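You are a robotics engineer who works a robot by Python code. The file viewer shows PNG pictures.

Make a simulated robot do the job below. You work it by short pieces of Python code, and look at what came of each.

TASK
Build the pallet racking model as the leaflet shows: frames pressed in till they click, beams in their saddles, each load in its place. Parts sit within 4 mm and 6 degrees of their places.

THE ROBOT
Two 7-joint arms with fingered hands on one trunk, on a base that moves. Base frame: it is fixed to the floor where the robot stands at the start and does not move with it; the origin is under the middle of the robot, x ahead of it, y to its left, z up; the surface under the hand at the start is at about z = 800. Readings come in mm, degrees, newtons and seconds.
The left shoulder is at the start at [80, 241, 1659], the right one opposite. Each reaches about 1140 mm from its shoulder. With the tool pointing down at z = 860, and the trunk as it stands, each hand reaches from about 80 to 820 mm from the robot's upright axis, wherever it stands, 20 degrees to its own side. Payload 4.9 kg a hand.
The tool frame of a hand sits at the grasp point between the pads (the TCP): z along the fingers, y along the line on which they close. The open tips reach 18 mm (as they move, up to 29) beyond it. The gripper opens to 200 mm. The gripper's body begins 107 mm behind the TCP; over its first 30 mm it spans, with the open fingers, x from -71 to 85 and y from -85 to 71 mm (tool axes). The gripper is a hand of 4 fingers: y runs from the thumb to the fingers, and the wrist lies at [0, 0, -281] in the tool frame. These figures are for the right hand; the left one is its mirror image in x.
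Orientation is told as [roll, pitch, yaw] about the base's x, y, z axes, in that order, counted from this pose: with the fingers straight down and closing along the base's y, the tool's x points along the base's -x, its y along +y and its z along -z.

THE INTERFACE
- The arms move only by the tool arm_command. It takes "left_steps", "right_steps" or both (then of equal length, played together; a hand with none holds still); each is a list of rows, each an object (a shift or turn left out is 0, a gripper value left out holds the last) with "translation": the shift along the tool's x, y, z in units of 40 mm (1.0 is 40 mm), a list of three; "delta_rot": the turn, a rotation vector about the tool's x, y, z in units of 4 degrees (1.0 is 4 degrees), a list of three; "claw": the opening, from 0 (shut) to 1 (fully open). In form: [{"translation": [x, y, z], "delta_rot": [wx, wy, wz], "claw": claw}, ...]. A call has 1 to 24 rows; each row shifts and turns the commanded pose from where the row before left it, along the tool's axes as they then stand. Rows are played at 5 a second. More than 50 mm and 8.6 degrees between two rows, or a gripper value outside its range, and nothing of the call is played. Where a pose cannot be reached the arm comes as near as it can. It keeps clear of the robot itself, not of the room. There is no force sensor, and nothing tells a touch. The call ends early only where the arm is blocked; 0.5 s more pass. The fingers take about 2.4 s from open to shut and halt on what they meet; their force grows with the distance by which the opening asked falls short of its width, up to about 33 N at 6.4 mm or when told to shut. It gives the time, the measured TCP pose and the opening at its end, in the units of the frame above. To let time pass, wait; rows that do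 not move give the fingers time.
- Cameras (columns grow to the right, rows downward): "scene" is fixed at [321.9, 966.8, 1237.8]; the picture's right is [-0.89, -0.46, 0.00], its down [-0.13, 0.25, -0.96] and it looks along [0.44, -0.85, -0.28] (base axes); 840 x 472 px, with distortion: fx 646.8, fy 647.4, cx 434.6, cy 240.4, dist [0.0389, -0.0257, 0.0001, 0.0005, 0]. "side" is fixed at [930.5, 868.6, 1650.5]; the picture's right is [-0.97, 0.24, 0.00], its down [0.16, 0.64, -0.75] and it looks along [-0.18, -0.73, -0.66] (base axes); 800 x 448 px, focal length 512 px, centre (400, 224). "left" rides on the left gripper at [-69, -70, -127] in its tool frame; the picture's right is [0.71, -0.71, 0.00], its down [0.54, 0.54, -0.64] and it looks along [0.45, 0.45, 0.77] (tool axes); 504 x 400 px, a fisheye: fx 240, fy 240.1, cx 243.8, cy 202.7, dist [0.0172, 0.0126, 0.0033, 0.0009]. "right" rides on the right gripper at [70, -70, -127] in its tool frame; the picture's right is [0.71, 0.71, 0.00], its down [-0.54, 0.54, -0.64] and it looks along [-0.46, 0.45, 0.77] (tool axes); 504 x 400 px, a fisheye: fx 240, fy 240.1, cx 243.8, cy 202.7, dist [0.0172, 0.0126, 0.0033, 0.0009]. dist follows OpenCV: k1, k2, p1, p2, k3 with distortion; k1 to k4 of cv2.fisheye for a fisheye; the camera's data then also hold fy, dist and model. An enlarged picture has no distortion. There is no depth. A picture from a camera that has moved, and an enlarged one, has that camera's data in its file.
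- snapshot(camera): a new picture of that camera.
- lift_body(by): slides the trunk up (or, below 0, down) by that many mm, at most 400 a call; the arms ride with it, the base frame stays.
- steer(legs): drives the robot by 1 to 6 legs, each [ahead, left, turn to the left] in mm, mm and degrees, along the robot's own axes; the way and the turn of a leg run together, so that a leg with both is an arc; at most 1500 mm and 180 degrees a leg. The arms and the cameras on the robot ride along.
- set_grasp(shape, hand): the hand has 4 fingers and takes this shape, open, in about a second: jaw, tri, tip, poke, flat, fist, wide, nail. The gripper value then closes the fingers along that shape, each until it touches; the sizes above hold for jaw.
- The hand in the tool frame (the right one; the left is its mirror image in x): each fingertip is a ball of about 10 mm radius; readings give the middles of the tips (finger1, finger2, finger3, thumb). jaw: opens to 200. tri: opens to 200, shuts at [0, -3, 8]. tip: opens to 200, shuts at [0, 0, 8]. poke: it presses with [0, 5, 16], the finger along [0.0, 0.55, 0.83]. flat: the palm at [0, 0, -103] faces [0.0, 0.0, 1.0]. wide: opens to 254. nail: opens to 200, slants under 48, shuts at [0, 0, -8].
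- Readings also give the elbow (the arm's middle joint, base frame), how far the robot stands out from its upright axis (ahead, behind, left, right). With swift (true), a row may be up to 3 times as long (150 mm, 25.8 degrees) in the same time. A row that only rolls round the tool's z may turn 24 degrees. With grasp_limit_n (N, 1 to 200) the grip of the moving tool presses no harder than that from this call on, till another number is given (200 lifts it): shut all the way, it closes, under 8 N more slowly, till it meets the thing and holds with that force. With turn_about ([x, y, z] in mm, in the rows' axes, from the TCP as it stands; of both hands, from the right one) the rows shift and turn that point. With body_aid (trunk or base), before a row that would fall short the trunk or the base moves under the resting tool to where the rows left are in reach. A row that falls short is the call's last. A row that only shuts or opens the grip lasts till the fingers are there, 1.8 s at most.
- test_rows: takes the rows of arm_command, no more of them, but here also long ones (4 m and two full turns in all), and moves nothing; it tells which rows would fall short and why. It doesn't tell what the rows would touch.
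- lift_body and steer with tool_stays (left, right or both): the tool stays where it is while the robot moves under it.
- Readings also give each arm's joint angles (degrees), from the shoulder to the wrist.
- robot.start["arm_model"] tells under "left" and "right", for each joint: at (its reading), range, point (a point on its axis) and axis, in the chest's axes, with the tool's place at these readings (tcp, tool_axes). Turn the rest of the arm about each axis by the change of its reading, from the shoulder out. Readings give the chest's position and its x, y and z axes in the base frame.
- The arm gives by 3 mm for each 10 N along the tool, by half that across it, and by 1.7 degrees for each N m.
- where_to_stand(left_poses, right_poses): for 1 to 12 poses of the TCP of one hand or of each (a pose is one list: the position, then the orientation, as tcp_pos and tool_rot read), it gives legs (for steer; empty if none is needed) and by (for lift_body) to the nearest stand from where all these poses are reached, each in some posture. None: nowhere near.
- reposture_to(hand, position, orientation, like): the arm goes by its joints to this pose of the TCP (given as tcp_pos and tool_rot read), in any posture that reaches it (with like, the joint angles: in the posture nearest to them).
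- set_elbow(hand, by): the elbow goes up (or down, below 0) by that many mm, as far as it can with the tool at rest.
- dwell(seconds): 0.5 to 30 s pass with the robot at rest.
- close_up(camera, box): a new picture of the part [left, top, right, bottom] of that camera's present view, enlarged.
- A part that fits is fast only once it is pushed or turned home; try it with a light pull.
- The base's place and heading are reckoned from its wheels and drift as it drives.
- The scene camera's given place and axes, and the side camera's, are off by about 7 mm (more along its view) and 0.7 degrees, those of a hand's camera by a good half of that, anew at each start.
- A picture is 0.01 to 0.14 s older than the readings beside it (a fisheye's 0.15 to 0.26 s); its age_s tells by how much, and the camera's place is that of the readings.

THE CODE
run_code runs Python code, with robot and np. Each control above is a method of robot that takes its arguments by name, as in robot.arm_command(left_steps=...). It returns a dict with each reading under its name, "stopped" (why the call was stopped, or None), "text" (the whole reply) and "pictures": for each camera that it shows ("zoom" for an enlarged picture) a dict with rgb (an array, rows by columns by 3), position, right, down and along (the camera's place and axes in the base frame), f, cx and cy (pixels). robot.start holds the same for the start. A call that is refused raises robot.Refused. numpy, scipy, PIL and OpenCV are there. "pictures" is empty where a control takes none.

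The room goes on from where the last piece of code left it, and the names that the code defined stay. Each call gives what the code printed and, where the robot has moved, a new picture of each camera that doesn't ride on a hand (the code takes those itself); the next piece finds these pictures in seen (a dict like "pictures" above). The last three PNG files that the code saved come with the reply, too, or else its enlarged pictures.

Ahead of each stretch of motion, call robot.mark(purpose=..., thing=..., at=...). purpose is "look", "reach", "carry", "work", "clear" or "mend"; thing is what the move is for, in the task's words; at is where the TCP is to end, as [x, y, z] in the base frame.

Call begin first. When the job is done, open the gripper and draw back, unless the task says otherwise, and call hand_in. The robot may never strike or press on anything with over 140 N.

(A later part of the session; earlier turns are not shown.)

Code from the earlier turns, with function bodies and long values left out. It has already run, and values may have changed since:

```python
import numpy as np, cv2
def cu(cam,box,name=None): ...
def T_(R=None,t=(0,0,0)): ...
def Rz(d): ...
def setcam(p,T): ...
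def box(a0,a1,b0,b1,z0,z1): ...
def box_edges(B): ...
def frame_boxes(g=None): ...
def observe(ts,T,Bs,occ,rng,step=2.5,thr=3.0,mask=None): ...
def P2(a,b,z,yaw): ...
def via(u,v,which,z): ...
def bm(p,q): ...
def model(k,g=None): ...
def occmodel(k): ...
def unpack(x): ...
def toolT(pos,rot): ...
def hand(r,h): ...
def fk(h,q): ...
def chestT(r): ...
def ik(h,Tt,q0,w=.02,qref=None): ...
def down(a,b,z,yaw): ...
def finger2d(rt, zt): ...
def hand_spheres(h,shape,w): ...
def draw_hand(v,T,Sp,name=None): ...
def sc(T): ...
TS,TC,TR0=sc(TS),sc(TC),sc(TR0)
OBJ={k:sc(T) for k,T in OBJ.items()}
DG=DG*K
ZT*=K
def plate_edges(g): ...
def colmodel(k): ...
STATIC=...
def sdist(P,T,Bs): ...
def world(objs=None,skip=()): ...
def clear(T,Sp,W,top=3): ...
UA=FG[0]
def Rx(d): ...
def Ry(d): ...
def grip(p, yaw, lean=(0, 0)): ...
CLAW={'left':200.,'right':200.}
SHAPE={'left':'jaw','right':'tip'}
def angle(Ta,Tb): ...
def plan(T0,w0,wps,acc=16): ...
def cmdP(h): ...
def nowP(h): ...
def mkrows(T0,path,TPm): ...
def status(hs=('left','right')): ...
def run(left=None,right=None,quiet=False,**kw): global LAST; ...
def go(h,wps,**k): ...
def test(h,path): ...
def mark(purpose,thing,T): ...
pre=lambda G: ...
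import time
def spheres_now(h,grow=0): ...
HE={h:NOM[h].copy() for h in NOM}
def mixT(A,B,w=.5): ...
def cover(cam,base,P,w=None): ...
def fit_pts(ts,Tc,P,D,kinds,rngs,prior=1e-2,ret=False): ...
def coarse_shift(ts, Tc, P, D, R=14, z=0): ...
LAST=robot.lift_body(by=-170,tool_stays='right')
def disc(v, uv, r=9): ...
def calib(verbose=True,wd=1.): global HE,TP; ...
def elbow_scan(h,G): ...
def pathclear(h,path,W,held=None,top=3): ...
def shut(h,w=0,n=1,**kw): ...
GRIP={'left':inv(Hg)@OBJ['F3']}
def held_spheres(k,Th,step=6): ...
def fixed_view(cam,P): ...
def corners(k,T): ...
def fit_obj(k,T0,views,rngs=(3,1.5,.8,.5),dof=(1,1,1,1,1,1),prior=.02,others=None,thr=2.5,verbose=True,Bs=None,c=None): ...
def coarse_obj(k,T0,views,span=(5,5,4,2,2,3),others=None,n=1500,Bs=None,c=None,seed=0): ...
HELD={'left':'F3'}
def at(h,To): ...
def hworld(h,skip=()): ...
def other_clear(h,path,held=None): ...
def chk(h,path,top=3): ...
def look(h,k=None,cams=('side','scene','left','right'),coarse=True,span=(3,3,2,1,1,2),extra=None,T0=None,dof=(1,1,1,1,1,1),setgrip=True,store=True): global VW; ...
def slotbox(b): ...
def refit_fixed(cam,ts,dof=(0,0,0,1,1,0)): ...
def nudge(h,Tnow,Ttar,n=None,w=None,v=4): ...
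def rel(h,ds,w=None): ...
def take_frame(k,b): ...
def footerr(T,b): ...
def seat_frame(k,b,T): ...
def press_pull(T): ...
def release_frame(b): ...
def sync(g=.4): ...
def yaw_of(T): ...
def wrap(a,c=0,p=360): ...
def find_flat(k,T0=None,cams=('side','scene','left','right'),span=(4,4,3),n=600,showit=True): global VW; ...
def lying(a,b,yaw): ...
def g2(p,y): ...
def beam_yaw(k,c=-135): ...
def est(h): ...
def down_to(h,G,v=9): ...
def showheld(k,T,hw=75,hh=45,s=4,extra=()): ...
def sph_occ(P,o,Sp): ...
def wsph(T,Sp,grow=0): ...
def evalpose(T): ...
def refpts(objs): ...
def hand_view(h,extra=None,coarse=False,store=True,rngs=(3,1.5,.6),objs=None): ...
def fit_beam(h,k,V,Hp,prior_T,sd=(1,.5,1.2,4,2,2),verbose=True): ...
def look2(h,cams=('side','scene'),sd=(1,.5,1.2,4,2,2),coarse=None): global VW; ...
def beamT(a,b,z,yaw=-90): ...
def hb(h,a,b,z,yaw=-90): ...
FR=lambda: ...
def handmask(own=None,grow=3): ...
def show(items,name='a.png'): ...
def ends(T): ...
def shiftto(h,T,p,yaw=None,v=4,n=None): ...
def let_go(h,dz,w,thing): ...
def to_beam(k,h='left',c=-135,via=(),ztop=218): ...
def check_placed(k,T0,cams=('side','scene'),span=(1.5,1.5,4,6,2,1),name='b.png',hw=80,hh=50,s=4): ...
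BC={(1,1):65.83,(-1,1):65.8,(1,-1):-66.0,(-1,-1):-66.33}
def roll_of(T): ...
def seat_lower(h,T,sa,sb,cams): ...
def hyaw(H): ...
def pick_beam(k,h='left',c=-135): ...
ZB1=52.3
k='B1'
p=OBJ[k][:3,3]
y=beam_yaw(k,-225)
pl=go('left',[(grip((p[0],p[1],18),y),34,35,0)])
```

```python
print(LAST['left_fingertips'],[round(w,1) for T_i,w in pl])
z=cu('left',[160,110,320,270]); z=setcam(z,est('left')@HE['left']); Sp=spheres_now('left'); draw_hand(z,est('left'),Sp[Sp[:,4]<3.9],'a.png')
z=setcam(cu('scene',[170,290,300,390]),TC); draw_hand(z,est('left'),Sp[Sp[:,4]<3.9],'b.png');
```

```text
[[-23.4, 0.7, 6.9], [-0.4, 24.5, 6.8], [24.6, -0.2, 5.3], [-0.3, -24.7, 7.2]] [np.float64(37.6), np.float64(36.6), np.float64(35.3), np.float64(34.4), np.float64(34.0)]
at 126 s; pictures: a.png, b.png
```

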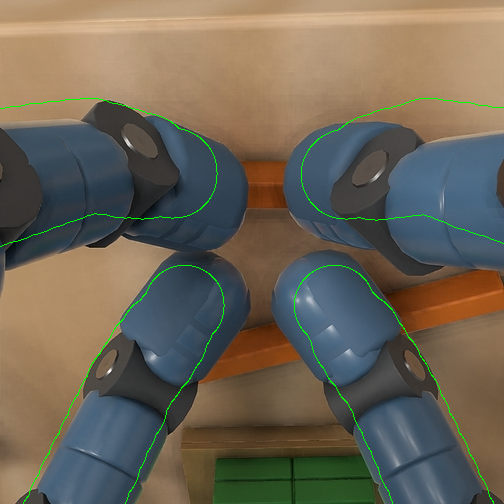

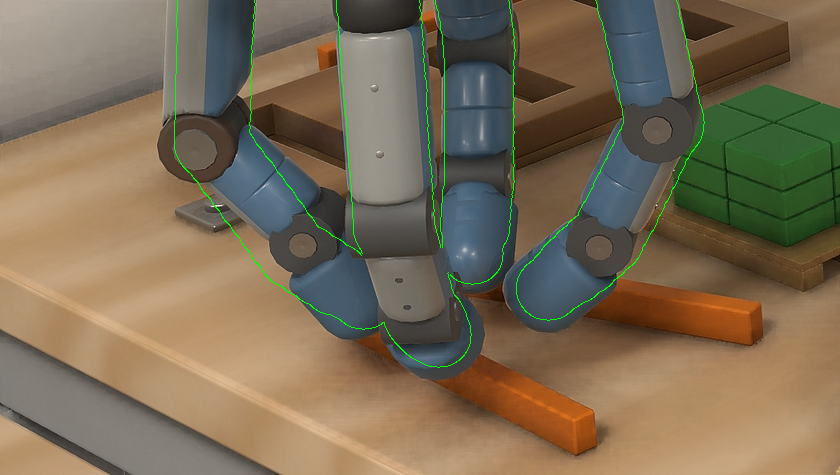

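```python
run(left=[(T_(t=(0,0,-4))@cmdP('left'),40)]*2); print(LAST['left_fingertips'])
r_=np.linalg.norm(np.array(LAST['left_fingertips'])[:,:2],axis=1)
if r_.min()>27.5:
    pick_beam(k,c=-225)
    mark('carry','beam',hb('left',-UA,66,ZB1+1))
    p=OBJ[k][:3,3]; y0=wrap(yaw_of(nowP('left')@GRIP['left']),-135)
    pl=go('left',[(hb('left',p[0],p[1],2,y0),None,8,4),(hb('left',p[0]-5,p[1]-5,78,y0),None,40,30),(hb('left',-130,250,100,-112),None,46,80),(hb('left',-125,65.8,102),None,46,30),(hb('left',-54,65.8,102),None,30,14),(hb('left',-53,65.8,72),None,20,0)])
    chk('left',pl,6)
    run(left=pl); time.sleep(1); sync()
    T=look2('left',cams=('side','scene','right'),sd=(1,1,1.2,4,2,2),coarse=(1.5,1.5,1.5,2,4,2)); ends(T); showheld(k,T,hw=80,hh=50,s=5); print(GRIP['left'])
```

```text
t 127.4 rows 2
left tcp [ 35.27 538.91  20.8 ] rpy [  0.11   0.02 133.19] err [-0.09  0.46 -1.14] [-0.05 -0.   -0.22] w 39.6 q [64.0, 67.0, -118.0, 96.0, 62.0, -67.0, -93.0] elbow [-258.  770.  486.]
[[-29.6, -0.2, 7.3], [0.1, 30.2, 7.4], [30.0, 0.1, 8.5], [0.3, -30.4, 7.7]]
w 14.8 [[-15.4, -0.8, 6.8], [2.0, 15.9, 6.8], [15.8, 1.0, 7.0], [-0.1, -14.0, 6.9]]
[-0.  0. 18.] 177.7314449962284
left 22 rows [(6.8, 'F1', 0.0, 21), (7.0, 'F2', 1.0, 21), (7.5, 'table', 1.5, 0), (7.8, 'held-table', 0), (13.1, 'held-F1', 21), (13.1, 'held-F2', 21)] other hand 195.5
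t 134.5 rows 22
left tcp [-53.59  67.69  90.35] rpy [   0.12    0.19 -135.31] err [-0.59  1.89  0.35] [-0.12  0.19  0.31] w 15.2 q [17.0, 41.0, -87.0, 99.0, 42.0, -98.0, 32.0] elbow [-175.  465.  341.]
left view 795 / 816 med 0.08 tcp [-52.77  66.97  88.1 ] - reading [ 0.34  0.01 -1.9 ] 
right view 685 / 727 med 0.098 tcp [-120.77 -306.37  146.24] - reading [ 1.06  0.81 -1.38] 
B1 at [-52.92  67.51  70.17] rpy [  1.5   -0.71 -90.24] vs prior [-0.03  0.11  0.01  0.48 -0.19  0.  ] [('left', 13, 0.2), (None, 155, 0.07), (None, 96, 0.07)]
  ends [-52.67 128.01  69.42] [-53.18   7.02  70.92] mid b 67.51 roll 1.5
[[-0.71  0.71 -0.01  0.22]
 [ 0.71  0.71 -0.03 -0.46]
 [-0.02 -0.03 -1.   17.93]
 [ 0.    0.    0.    1.  ]]
at 135 s; pictures: scene, side, a.png
```

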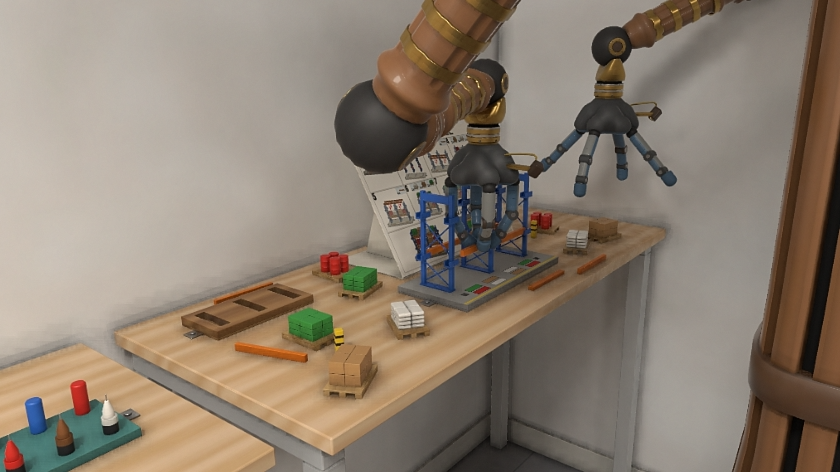

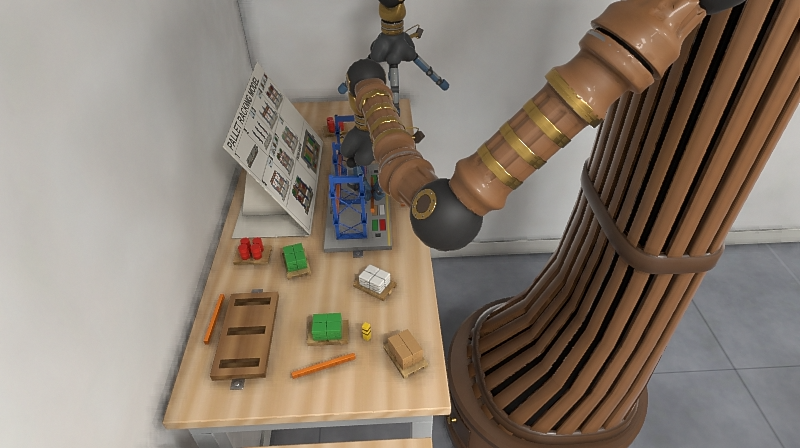

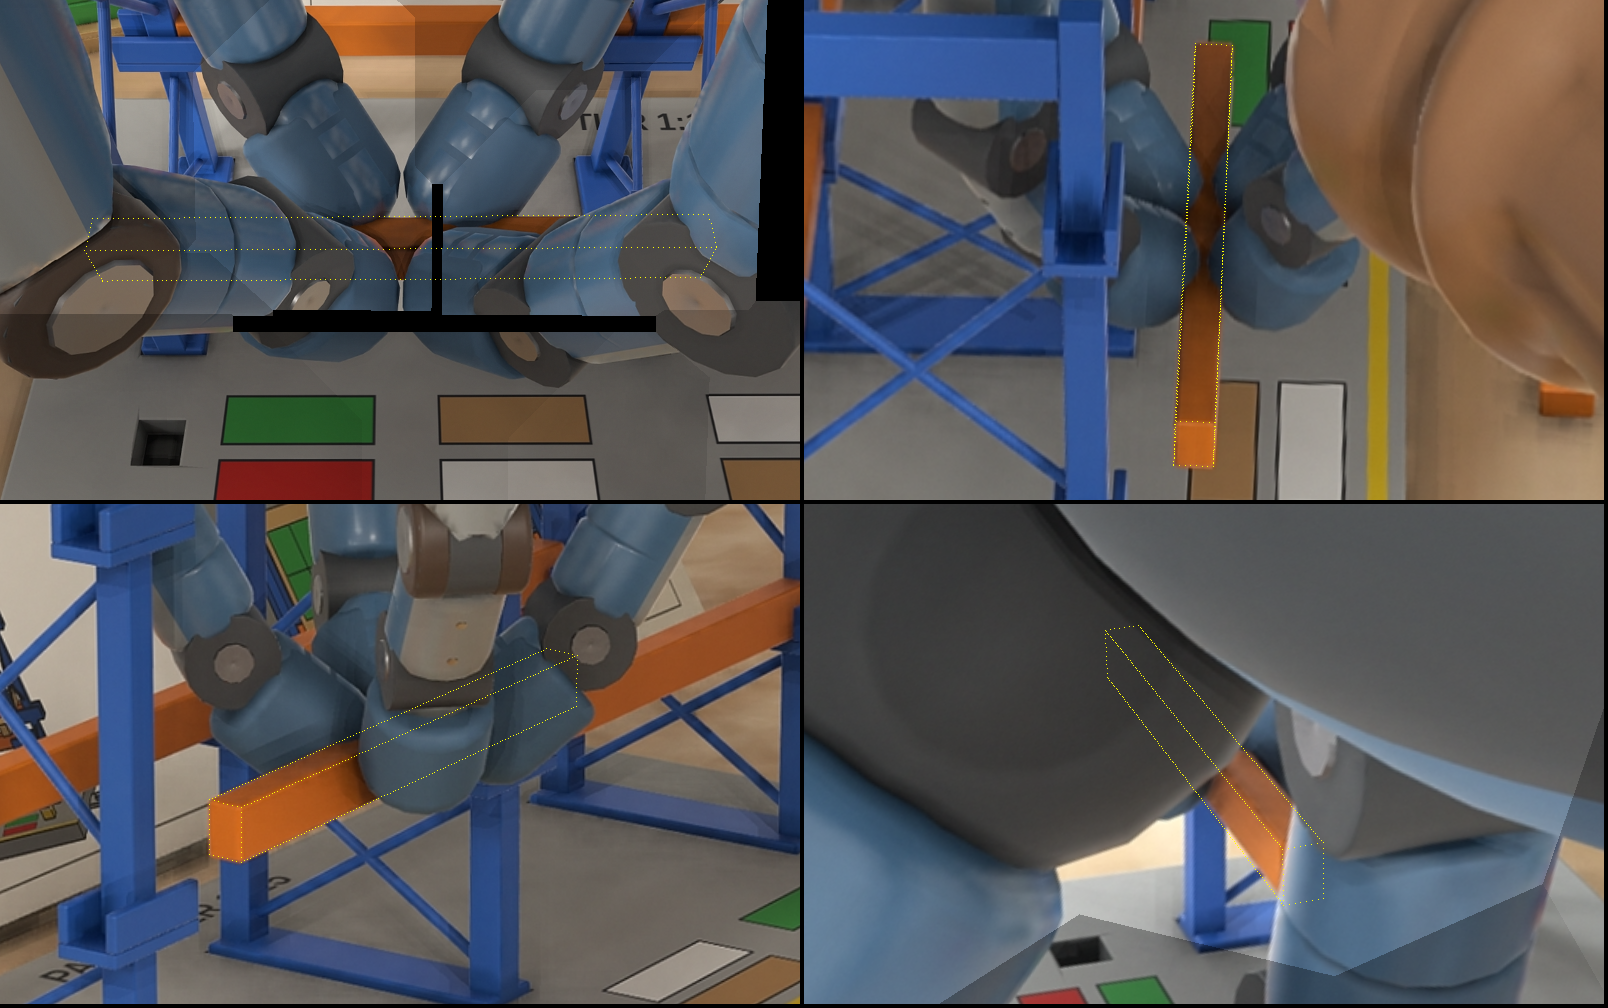

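```python
def seat_beam(h,T,sa,sb,cams,z0=None,side=None):
    k=HELD[h]; b=BC[(sa,sb)]; yw=wrap(-90,yaw_of(T),180); z0=ZB1 if z0 is None else z0; side=sa if side is None else side; tight=(.05,.05,.05,.2,.08,.08)
    pl=nudge(h,T,P2(sa*UA+side*11,b,z0+11,yw)@T_(Rx(roll_of(T)*.5)),v=7); run(**{h:pl},quiet=True); time.sleep(1)
    T=look2(h,cams=cams,sd=(.2,.2,.2,.7,.25,.25)); L=ends(T)
    if abs(L[:,1].mean()-b)>1.1 or L[:,2].min()<z0+8.5:
        run(**{h:shiftto(h,T,(sa*UA+side*10,b,z0+10.7),yw)},quiet=True); time.sleep(1); T=look2(h,cams=(),sd=tight); L=ends(T)
    T0=T.copy(); T0[1,3]=b+(T[1,3]-b)*.8
    run(**{h:shiftto(h,T0,(sa*UA,b,z0+9.8),yw)},quiet=True); time.sleep(1)
    T=look2(h,cams=(),sd=tight); L=ends(T)
    if np.abs(L[:,0]-sa*UA).max()>1.0:
        run(**{h:shiftto(h,T,(sa*UA+.3*(T[0,3]-sa*UA),T[1,3],z0+9.2),yw)},quiet=True); time.sleep(1); T=look2(h,cams=(),sd=tight); L=ends(T)
    d=T[2,3]-(z0+.6); e=sa*UA-T[0,3]
    run(**{h:rel(h,[(e*.7-.1,0,-1.5),(-.1,0,-2.5),(-.1,0,-(d-4)/2),(-.1,0,-(d-4)/2)])}); time.sleep(1)
    T=look2(h,cams=cams,sd=(.3,.3,2,2,1.5,.3)); ends(T); showheld(k,T,hw=80,hh=50,s=3.8); return T
T=seat_beam('left',T,-1,1,('side','scene'))
```

```text
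left view 807 / 833 med 0.082 tcp [-44.22  64.18  81.4 ] - reading [-0.8  -0.71 -0.04] 
B1 at [-44.01  64.99  63.35] rpy [  1.01  -0.11 -90.  ] vs prior [-0.07  0.55 -0.14  0.14 -0.11 -0.32] [('left', 14, 0.43), (None, 148, 0.35), (None, 94, 0.26)]
  ends [-44.01 125.49  63.23] [-44.01   4.49  63.47] mid b 64.99 roll 1.0
left view 835 / 867 med 0.087 tcp [-34.71  64.48  79.84] - reading [-1.93 -1.18 -0.7 ] 
B1 at [-34.5   65.31  61.79] rpy [  1.    -0.08 -90.08] vs prior [-0. -0. -0.  0.  0. -0.] [('left', 3, 0.09)]
  ends [-34.42 125.81  61.71] [-34.58   4.81  61.87] mid b 65.31 roll 1.0
left view 782 / 817 med 0.087 tcp [-30.12  65.19  79.6 ] - reading [ 0.82  0.4  -1.78] 
B1 at [-29.9   66.01  61.55] rpy [  1.03  -0.11 -90.04] vs prior [ 0.  0.  0. -0.  0. -0.] [('left', 4, 0.03)]
  ends [-29.86 126.51  61.43] [-29.95   5.51  61.67] mid b 66.01 roll 1.0
t 138.3 rows 4
left tcp [-33.97  64.57  72.55] rpy [  -0.88    0.29 -134.81] err [-1.43 -0.39 -0.36] [-0.09  0.24 -0.01] w 15.2 q [14.0, 42.0, -85.0, 94.0, 42.0, -97.0, 30.0] elbow [-170.  456.  344.]
left view 813 / 843 med 0.077 tcp [-32.2   64.64  71.11] - reading [ 1.44 -0.28 -1.65] 
B1 at [-32.4   65.49  52.96] rpy [ -0.9    0.29 -90.35] vs prior [ 0.03 -0.12 -0.1  -1.98  0.4  -0.34] [('left', 9, 0.31), (None, 78, 0.25), (None, 65, 0.07)]
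  ends [-32.03 125.99  53.27] [-32.77   4.99  52.65] mid b 65.49 roll -0.9
at 138 s; pictures: scene, side, a.png
```

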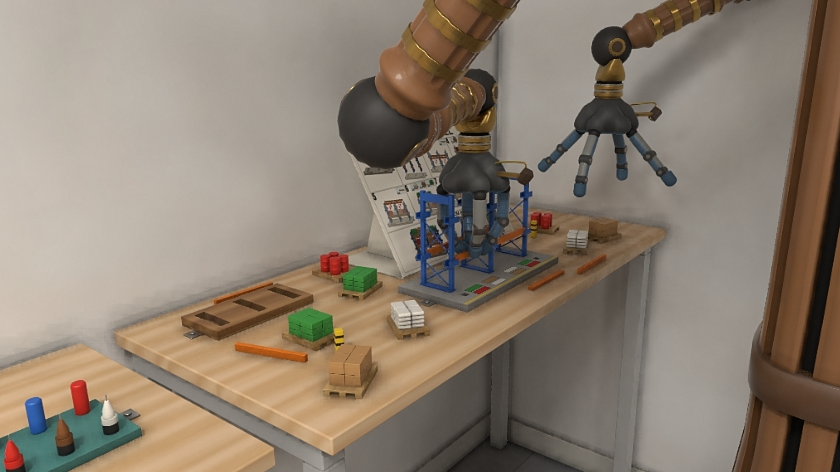

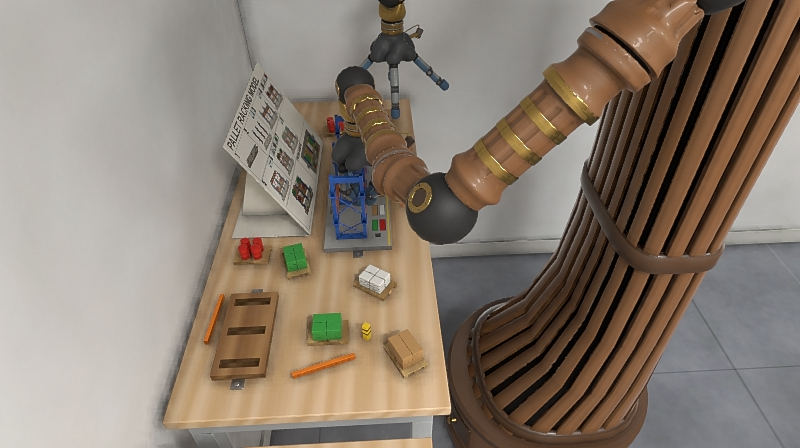

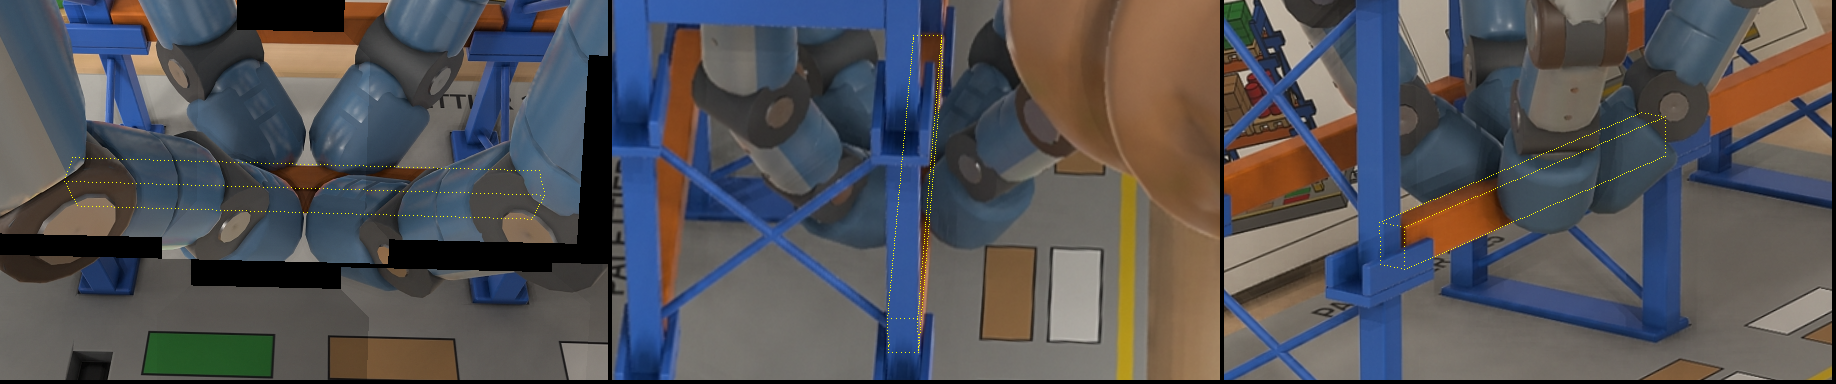

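```python
mark('clear','beam',grip((-UA,66,222),-135))
let_go('left',0,30,'beam'); OBJ['B1']=P2(-UA,65.8,ZB1,-90); sync()
pl=go('left',[(grip((-UA,66,228),-135),None,36,20),(grip((-55,200,228),-170),None,46,0)]); chk('left',pl); run(left=pl,grasp_limit_n=200); sync()
mark('reach','white load',grip((OBJ['W1'][0,3],OBJ['W1'][1,3],ZT+31),145))
LAST=robot.set_grasp(shape='tri',hand='left'); SHAPE['left']='tri'; CLAW['left']=200; print(LAST['left_fingertips'],LAST['left_grip_width'],LAST['time'])
check_placed('B1',OBJ['B1'],cams=('scene','right'),s=3.8);
```

```text
left 11 rows [(3.1, 'F2', 1.0, 0), (4.3, 'F1', 0.0, 0), (8.2, 'B1', 1.5, 0)] other hand 199.2
t 142.2 rows 11
left tcp [-54.05 199.95 236.2 ] rpy [   0.32    0.41 -170.01] err [ 0.95 -0.05  0.2 ] [-0.32  0.41  0.01] w 28.4 q [34.0, 66.0, -97.0, 122.0, 65.0, -96.0, 8.0] elbow [-109.  613.  487.]
[[-108.4, 0.3, 8.4], [-0.9, 107.5, 9.1], [107.7, 0.4, 8.6], [-0.2, -107.8, 9.3]] 187.8 143.1
right view 683 / 726 med 0.097 tcp [-120.57 -306.16  146.07] - reading [ 1.02  1.   -1.45] 
B1 at [-42.77  80.51  58.06] rpy [ -5.41  -0.12 -90.07] moved [-10.91  15.95   6.08  -0.15   2.47  -0.25] [(177, 0.05)]
at 143 s; pictures: scene, side, b.png
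```

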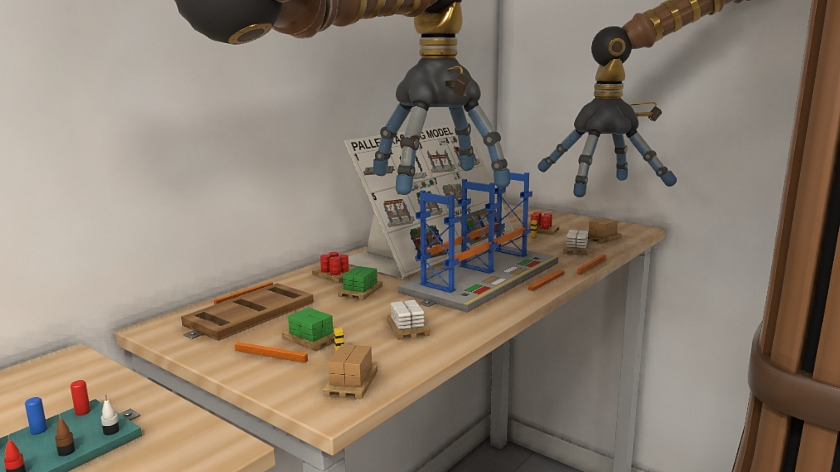

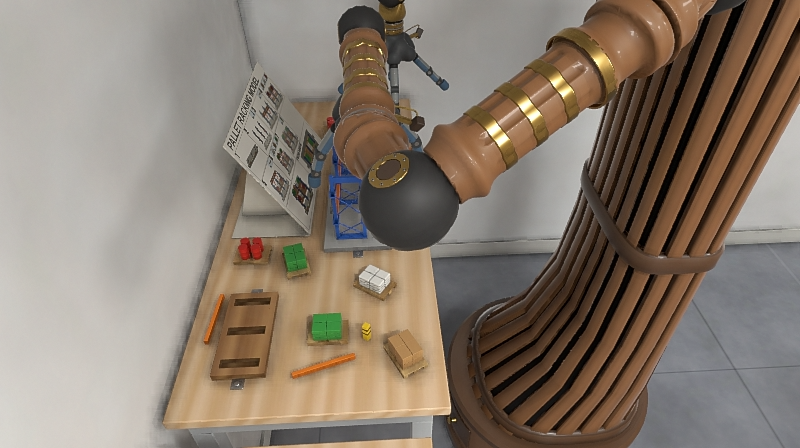

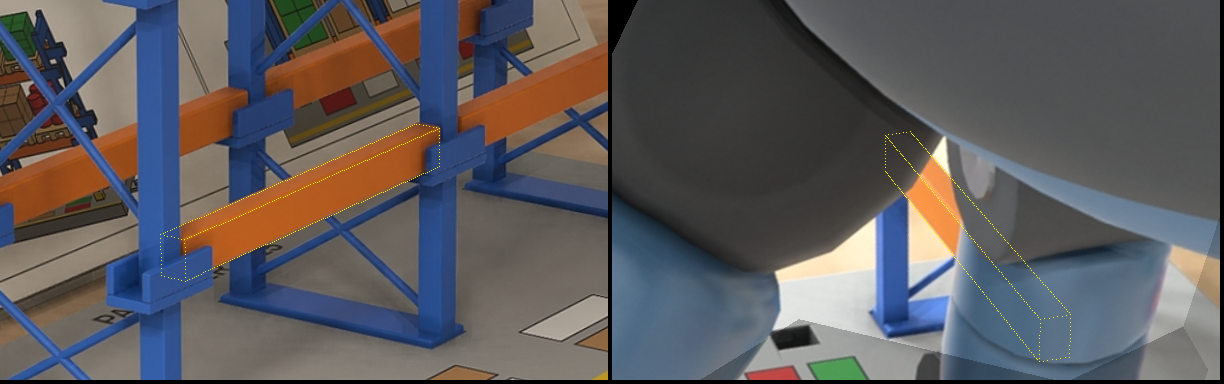

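```python
_hs=hand_spheres
def hand_spheres(h,shape,w):
    if shape!='tri': return _hs(h,shape,w)
    a=_hs(h,'jaw',w); b=_hs(h,'jaw',200); m=(a[:,4]>=1)&(a[:,4]<2); out=a.copy(); out[m]=b[m]; return out
k='W1'; p=OBJ[k][:3,3]; y=yaw_of(OBJ[k])-180
pl=go('left',[(grip((p[0]-5,p[1]+5,215),y+5),140,46,30),(grip((p[0],p[1],62),y),80,40,0)]); chk('left',pl,4)
for sh in('jaw',): print([clear(T_i,hand_spheres('left','jaw',w),world(),1) for T_i,w in pl[::3]])
run(left=pl); time.sleep(1); sync(); print(LAST['left_fingertips'])
T=find_flat(k,cams=('side','scene','left'))
```

```text
left 11 rows [(34.3, 'W1', 0.5, 10), (41.9, 'F1', 1.5, 2), (58.9, 'plate', 1.5, 10), (65.5, 'table', 0.5, 10)] other hand 292.7
[[(46.6, 'F1', 1.5)], [(51.5, 'F1', 1.5)], [(91.3, 'F1', 1.0)], [(44.3, 'W1', 0.5)]]
t 146.0 rows 11
left tcp [-53.85 283.68  69.77] rpy [  0.21  -0.28 145.29] err [-0.97  0.62 -0.23] [-0.21 -0.28 -0.12] w 84.9 q [44.0, 65.0, -118.0, 113.0, 56.0, -76.0, -45.0] elbow [-158.  670.  473.]
[[-46.0, -0.1, 7.2], [-0.6, 44.4, 7.0], [44.7, 0.0, 7.2], [-0.5, -52.5, 7.6]]
left view 686 / 745 med 0.084 tcp [-53.55 281.38  68.27] - reading [-0.65 -1.86 -1.42] 
W1 at [-52.84 283.04 -13.77] rpy [  0.     0.   -34.78] moved [ 0.05 -0.37 -0.17] [(345, 0.14), (384, 0.15), (352, 0.16)]
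  shift [ 0.03 -0.02  0.  ] 0.05
at 146 s; pictures: scene, side, a.png
```

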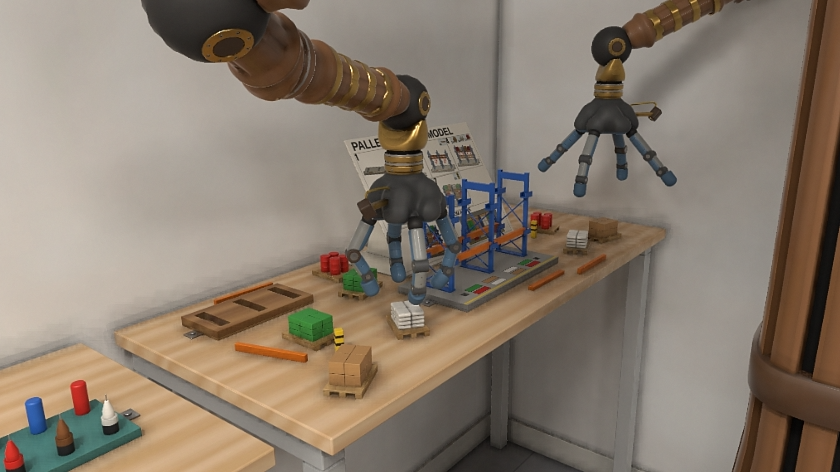

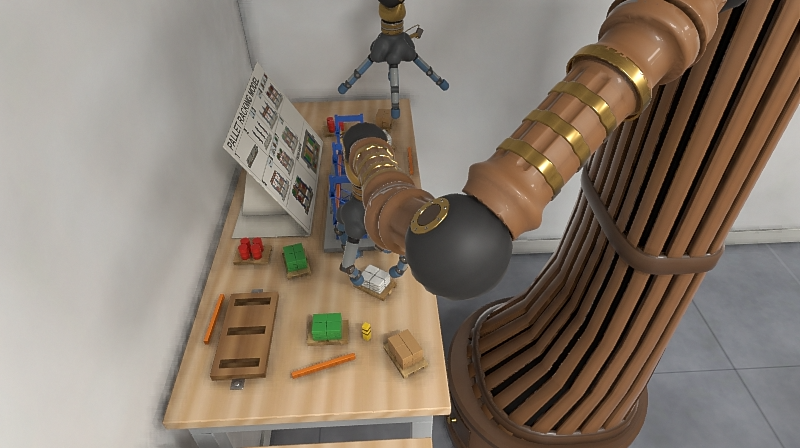

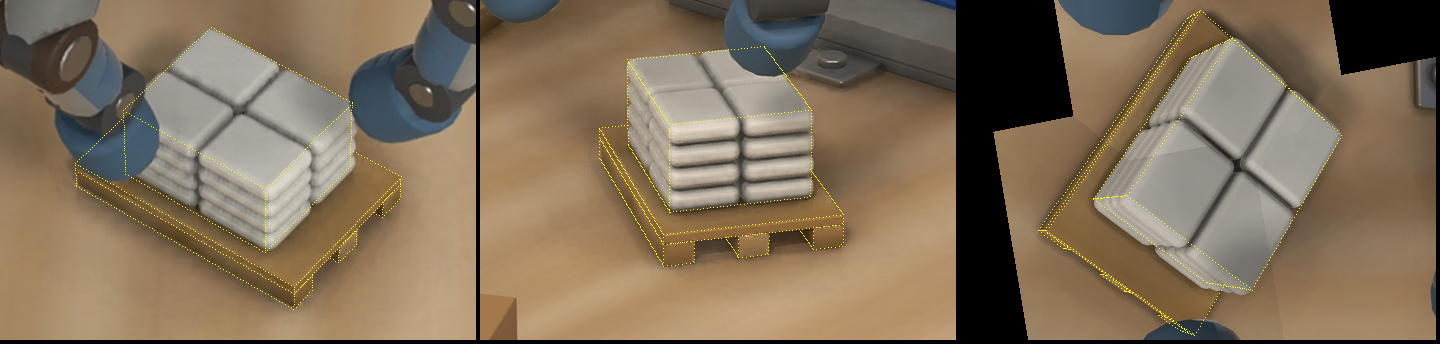

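```python
import inspect, time
import dis
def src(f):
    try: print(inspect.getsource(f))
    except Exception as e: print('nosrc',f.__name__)
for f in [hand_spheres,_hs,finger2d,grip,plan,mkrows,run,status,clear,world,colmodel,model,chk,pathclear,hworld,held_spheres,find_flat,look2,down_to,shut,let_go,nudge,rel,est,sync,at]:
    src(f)
```

```text
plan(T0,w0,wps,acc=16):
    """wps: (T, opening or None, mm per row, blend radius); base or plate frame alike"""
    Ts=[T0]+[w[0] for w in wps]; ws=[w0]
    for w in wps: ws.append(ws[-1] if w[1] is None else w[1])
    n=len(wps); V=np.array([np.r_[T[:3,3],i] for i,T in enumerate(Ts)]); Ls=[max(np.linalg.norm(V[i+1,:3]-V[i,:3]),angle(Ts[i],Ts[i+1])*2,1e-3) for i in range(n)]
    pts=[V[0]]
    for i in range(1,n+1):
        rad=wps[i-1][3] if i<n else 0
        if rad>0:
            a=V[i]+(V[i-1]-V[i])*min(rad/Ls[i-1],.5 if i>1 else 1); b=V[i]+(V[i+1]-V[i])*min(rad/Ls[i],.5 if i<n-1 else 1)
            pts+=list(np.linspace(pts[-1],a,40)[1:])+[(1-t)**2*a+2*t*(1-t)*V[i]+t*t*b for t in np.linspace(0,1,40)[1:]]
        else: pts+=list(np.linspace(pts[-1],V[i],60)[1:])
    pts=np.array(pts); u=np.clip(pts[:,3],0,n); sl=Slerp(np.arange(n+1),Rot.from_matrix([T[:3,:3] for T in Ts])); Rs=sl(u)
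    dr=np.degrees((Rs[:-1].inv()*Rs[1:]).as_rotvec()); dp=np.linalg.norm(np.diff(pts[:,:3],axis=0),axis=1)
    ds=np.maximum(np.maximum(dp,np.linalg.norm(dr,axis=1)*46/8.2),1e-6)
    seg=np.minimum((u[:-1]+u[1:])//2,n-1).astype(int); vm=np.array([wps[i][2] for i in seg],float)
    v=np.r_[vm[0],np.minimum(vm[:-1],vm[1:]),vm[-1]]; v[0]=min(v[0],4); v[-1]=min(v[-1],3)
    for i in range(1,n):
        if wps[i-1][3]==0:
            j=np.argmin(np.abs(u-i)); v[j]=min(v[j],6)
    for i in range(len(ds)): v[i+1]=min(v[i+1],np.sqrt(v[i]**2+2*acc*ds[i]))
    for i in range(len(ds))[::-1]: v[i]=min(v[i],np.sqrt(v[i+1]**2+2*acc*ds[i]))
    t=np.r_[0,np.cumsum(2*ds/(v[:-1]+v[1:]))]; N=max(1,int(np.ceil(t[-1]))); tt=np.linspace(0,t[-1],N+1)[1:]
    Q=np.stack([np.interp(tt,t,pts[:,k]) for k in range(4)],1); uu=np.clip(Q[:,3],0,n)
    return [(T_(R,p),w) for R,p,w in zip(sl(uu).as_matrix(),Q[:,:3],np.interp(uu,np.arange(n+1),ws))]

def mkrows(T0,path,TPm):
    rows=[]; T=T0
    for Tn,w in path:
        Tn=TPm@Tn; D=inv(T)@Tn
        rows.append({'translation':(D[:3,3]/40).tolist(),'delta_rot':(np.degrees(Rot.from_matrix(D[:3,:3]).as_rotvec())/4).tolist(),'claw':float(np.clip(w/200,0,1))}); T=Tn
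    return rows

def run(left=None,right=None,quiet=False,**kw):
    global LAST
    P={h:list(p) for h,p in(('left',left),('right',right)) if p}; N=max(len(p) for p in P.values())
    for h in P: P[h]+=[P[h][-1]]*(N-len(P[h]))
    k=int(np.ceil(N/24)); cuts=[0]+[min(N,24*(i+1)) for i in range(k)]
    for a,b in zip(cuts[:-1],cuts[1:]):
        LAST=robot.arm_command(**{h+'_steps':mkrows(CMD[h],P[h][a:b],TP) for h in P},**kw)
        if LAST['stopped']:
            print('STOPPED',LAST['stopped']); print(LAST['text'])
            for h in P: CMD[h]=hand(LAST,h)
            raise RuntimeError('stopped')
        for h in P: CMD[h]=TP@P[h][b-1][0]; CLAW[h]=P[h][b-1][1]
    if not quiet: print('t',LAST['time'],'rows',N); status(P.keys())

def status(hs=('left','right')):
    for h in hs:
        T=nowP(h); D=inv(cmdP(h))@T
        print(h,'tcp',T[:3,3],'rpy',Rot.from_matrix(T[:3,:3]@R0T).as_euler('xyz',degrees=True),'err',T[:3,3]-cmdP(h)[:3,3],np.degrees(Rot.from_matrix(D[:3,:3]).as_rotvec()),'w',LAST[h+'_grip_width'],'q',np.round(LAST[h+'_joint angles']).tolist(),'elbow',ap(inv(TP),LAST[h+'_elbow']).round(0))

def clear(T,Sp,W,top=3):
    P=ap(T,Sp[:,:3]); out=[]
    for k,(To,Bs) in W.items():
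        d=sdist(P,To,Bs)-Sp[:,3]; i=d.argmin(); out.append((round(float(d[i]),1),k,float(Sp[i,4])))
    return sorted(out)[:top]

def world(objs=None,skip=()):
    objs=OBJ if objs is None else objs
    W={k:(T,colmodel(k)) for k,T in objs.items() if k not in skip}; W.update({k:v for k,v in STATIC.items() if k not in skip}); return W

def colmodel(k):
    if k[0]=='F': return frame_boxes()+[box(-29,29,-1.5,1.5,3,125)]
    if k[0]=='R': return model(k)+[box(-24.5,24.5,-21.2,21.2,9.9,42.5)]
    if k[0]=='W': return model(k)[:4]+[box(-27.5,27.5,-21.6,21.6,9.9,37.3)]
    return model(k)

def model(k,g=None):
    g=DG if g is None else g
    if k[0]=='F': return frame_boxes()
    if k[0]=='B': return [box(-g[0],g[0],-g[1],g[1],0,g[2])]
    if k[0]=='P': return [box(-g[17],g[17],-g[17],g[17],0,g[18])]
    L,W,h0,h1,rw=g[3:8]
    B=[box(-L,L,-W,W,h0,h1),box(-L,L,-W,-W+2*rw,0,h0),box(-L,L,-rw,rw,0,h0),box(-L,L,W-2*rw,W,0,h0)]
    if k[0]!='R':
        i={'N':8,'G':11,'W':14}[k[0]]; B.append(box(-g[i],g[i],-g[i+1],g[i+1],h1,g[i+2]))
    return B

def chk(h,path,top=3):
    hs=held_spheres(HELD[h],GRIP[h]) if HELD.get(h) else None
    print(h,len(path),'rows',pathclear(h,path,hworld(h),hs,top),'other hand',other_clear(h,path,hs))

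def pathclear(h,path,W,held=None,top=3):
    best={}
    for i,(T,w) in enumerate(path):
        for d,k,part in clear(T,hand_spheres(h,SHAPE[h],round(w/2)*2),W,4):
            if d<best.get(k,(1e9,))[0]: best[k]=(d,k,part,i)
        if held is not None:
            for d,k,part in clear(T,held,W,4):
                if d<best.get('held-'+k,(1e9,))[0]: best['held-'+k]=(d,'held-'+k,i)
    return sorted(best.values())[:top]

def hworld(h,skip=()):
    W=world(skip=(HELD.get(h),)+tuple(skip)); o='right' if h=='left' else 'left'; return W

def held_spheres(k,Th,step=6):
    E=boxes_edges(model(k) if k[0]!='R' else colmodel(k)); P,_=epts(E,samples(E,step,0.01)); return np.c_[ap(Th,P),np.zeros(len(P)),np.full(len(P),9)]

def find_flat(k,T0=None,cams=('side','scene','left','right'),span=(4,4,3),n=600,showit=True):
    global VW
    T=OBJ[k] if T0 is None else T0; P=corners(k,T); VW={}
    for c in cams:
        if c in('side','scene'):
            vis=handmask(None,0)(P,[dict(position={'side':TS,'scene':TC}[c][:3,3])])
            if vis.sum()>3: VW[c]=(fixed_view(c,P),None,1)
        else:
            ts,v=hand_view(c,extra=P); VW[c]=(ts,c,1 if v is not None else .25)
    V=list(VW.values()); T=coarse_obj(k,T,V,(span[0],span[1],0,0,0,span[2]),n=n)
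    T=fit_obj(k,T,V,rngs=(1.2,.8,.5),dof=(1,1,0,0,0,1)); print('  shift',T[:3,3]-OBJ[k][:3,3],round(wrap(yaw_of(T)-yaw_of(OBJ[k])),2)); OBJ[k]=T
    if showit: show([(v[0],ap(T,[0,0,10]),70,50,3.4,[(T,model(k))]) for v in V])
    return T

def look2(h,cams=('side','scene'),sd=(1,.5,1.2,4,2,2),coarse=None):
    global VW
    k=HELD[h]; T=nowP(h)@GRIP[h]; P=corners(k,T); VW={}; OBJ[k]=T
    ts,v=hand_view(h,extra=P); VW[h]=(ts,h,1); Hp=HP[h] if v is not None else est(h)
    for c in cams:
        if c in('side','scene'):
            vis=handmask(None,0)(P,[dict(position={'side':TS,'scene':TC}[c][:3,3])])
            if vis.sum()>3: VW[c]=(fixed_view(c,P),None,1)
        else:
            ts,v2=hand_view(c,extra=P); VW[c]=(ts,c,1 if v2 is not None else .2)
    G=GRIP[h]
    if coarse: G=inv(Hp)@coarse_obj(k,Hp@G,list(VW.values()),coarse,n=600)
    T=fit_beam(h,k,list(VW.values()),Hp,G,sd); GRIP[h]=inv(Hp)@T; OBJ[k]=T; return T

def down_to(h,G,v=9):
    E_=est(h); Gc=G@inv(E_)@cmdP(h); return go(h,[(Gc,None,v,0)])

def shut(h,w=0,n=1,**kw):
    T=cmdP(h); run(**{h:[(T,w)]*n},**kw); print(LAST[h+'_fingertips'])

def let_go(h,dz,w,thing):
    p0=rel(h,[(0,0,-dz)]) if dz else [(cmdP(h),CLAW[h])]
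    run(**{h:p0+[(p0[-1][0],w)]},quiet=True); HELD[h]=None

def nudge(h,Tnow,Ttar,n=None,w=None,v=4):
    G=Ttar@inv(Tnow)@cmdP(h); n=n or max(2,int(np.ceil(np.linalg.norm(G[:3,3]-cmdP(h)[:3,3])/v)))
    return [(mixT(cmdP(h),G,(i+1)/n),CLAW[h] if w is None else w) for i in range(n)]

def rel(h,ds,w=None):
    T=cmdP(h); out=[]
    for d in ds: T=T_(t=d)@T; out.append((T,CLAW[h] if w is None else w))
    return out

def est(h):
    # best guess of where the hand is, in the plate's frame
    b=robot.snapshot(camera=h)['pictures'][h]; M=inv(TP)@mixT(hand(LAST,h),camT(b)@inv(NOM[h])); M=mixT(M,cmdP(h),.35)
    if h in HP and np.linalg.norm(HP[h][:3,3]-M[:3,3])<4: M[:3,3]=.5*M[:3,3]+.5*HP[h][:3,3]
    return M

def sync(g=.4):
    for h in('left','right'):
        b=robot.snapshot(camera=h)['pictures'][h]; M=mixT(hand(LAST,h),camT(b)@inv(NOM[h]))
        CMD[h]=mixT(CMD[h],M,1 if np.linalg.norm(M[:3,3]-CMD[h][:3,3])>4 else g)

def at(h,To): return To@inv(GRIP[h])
at 146 s; pictures: none, as the robot has not moved
```

```python
from PIL import Image
for c in ['side','scene','left']:
    r=robot.snapshot(camera=c)
    Image.fromarray(r['pictures'][c]['rgb']).save(f'/tmp/s_{c}.png')
```

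```text
at 146 s; pictures: s_side.png, s_scene.png, s_left.png
```

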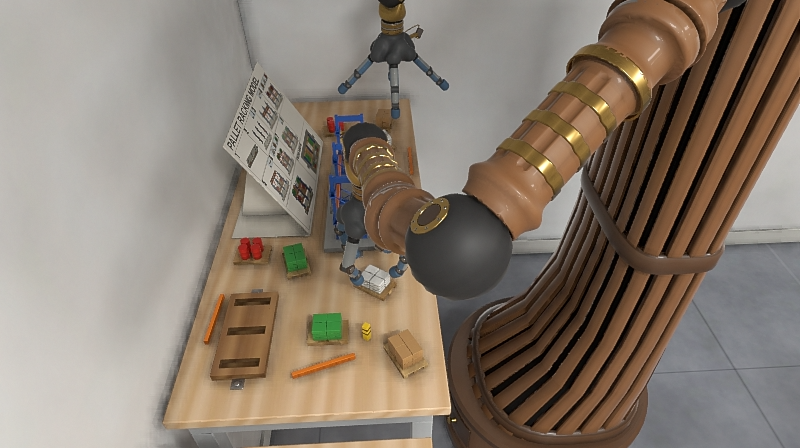

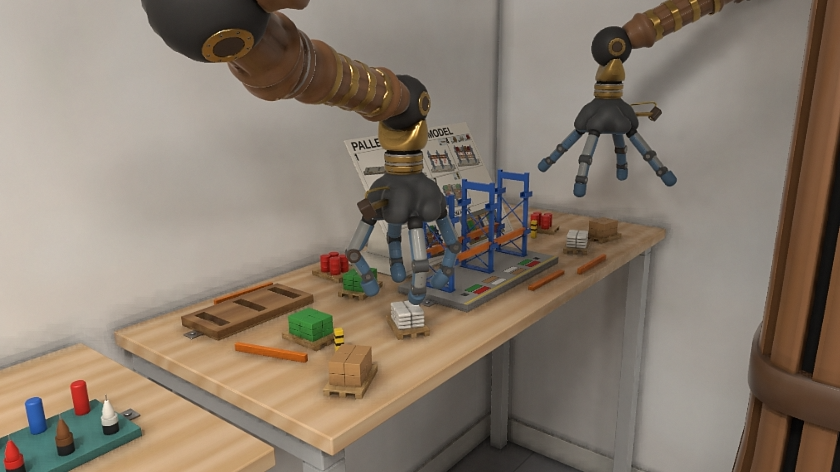

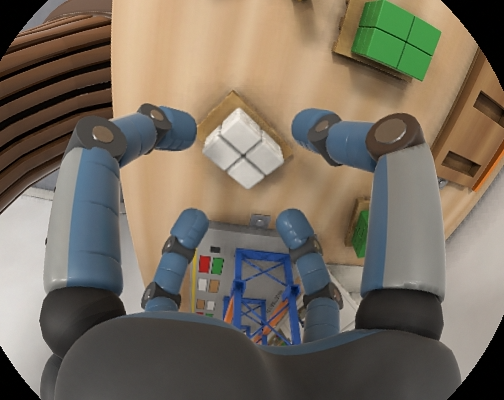

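```python
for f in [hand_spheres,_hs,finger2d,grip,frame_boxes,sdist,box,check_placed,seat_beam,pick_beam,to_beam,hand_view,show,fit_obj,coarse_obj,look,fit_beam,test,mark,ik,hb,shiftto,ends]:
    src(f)
print(STATIC.keys()); print(DG)
print(np.array(frame_boxes()).round(1))
print(LAST['text'])
```

```text
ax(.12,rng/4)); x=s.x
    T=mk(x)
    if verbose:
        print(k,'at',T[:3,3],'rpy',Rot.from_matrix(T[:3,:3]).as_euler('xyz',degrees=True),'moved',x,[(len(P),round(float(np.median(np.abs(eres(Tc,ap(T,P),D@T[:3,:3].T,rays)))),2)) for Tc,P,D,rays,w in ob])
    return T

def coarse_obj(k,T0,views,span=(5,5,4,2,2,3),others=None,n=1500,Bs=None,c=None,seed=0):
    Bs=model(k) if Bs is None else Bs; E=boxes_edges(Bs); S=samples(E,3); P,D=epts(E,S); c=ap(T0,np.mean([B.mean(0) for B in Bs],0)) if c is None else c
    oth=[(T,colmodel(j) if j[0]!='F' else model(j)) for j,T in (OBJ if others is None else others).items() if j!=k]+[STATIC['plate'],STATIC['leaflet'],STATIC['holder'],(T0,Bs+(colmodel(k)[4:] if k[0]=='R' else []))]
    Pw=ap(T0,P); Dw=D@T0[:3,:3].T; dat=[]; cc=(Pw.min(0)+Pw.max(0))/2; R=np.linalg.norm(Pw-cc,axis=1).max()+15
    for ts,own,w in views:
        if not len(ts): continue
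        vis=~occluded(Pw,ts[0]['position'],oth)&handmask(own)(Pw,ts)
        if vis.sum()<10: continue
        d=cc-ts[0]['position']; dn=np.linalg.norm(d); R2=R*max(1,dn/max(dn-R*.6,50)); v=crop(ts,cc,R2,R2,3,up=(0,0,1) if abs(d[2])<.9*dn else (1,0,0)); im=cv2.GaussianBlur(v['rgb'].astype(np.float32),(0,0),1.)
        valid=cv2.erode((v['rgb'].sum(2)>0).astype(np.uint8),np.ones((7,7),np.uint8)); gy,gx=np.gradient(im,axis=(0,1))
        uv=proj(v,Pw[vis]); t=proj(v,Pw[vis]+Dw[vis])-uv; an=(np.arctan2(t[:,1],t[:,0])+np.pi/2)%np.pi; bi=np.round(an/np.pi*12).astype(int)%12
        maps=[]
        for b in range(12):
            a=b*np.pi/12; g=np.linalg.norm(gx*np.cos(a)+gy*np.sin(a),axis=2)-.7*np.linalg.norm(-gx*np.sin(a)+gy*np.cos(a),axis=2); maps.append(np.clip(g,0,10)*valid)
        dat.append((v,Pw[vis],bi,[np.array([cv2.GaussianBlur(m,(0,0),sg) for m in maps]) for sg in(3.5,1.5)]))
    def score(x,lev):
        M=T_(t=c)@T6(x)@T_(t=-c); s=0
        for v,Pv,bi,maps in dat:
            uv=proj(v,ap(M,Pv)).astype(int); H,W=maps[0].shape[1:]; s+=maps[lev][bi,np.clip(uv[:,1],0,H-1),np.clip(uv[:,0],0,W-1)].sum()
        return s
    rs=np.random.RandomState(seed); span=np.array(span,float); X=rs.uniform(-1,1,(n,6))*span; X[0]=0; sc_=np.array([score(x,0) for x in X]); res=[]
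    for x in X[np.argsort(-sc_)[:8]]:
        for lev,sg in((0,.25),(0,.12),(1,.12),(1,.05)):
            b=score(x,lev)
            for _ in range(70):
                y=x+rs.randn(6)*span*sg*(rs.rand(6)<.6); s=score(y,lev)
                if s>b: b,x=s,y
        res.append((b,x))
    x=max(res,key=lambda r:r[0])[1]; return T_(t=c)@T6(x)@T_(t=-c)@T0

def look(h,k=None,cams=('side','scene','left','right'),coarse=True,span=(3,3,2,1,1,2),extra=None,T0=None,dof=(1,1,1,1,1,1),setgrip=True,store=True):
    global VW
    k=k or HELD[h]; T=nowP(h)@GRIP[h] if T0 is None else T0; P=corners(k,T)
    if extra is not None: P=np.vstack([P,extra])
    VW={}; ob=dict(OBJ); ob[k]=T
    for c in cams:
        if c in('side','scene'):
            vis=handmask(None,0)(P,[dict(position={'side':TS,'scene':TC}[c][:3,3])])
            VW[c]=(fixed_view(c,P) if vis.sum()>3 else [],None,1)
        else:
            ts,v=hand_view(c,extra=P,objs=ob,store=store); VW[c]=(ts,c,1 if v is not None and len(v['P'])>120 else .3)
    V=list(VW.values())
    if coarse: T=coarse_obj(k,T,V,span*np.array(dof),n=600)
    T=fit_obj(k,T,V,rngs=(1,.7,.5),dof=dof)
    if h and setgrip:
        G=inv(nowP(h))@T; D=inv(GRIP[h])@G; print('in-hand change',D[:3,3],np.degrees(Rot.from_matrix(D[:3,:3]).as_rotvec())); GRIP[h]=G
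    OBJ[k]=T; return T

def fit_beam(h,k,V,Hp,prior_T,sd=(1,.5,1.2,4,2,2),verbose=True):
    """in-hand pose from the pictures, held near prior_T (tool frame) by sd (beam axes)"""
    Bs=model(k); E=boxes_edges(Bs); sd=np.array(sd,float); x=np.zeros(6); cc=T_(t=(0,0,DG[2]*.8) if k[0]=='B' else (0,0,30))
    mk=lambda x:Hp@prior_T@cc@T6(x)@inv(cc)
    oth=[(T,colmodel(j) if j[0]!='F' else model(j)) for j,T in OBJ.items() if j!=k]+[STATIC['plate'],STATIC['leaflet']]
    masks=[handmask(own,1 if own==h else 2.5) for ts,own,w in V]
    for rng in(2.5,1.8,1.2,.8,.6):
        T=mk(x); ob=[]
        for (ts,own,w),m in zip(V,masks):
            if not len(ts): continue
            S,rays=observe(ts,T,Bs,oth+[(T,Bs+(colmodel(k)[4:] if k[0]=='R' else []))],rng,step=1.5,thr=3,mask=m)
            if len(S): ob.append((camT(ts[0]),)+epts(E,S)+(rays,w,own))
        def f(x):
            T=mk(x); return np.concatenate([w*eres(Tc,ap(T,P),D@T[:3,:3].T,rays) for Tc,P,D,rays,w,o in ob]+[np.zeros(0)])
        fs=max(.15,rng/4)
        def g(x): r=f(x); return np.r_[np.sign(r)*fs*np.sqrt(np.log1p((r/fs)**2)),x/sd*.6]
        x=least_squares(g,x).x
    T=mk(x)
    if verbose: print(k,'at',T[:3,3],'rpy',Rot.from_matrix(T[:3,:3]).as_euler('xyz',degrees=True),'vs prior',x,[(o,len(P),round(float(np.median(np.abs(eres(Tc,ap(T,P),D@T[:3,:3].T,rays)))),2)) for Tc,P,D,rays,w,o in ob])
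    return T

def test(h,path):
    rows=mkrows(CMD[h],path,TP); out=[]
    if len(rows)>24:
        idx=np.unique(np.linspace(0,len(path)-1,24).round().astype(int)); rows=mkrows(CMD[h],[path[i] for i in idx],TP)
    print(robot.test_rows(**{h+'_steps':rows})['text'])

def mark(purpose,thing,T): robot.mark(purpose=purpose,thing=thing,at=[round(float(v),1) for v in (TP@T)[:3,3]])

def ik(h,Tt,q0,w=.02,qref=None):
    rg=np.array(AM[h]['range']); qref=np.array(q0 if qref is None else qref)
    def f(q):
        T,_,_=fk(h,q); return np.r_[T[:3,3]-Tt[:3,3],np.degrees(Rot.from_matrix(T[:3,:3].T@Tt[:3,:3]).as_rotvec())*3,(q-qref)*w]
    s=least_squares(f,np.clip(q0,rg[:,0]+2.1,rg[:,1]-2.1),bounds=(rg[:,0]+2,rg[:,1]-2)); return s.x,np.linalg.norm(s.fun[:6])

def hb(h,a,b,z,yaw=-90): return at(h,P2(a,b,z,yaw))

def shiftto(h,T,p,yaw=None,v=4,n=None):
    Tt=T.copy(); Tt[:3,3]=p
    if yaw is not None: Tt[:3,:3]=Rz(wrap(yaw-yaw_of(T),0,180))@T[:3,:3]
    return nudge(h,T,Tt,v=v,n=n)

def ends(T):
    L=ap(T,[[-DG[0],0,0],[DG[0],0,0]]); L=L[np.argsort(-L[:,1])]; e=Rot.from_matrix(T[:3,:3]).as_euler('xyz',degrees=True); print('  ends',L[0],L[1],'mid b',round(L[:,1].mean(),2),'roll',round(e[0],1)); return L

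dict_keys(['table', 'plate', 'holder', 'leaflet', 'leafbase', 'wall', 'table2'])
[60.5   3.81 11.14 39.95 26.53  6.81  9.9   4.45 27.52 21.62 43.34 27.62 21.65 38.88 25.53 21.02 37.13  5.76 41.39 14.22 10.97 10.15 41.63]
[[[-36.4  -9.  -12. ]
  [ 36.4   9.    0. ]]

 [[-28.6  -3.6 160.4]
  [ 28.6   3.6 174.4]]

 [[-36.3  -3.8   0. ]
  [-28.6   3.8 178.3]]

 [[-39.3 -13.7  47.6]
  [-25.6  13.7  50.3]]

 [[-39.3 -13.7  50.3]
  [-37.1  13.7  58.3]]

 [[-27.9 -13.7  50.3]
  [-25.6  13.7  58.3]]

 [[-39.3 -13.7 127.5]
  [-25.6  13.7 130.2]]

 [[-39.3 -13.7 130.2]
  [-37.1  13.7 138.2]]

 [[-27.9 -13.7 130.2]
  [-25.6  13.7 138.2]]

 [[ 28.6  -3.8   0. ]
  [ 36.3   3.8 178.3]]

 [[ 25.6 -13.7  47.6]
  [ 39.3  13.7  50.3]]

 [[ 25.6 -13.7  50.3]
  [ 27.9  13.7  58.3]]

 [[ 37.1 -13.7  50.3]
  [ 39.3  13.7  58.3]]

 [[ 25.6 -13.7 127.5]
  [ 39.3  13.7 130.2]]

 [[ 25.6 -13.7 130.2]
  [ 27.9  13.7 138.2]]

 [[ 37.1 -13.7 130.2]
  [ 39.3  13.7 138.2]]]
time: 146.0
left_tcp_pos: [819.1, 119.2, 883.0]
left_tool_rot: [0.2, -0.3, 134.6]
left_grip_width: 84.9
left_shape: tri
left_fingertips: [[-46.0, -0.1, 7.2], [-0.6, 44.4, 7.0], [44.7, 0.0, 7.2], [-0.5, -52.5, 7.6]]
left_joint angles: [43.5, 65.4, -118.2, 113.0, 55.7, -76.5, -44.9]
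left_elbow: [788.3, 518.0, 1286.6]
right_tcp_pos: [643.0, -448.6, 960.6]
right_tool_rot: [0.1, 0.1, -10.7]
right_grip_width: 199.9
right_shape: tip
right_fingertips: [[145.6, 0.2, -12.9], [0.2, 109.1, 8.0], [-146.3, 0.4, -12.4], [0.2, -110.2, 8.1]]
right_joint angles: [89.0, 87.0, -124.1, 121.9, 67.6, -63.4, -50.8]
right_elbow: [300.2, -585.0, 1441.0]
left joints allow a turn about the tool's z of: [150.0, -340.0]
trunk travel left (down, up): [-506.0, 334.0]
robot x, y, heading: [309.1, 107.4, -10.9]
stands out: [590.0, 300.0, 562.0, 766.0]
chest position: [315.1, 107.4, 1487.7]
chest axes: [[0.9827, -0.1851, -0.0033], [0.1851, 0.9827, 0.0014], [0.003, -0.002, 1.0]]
at 146 s; pictures: none, as the robot has not moved
```

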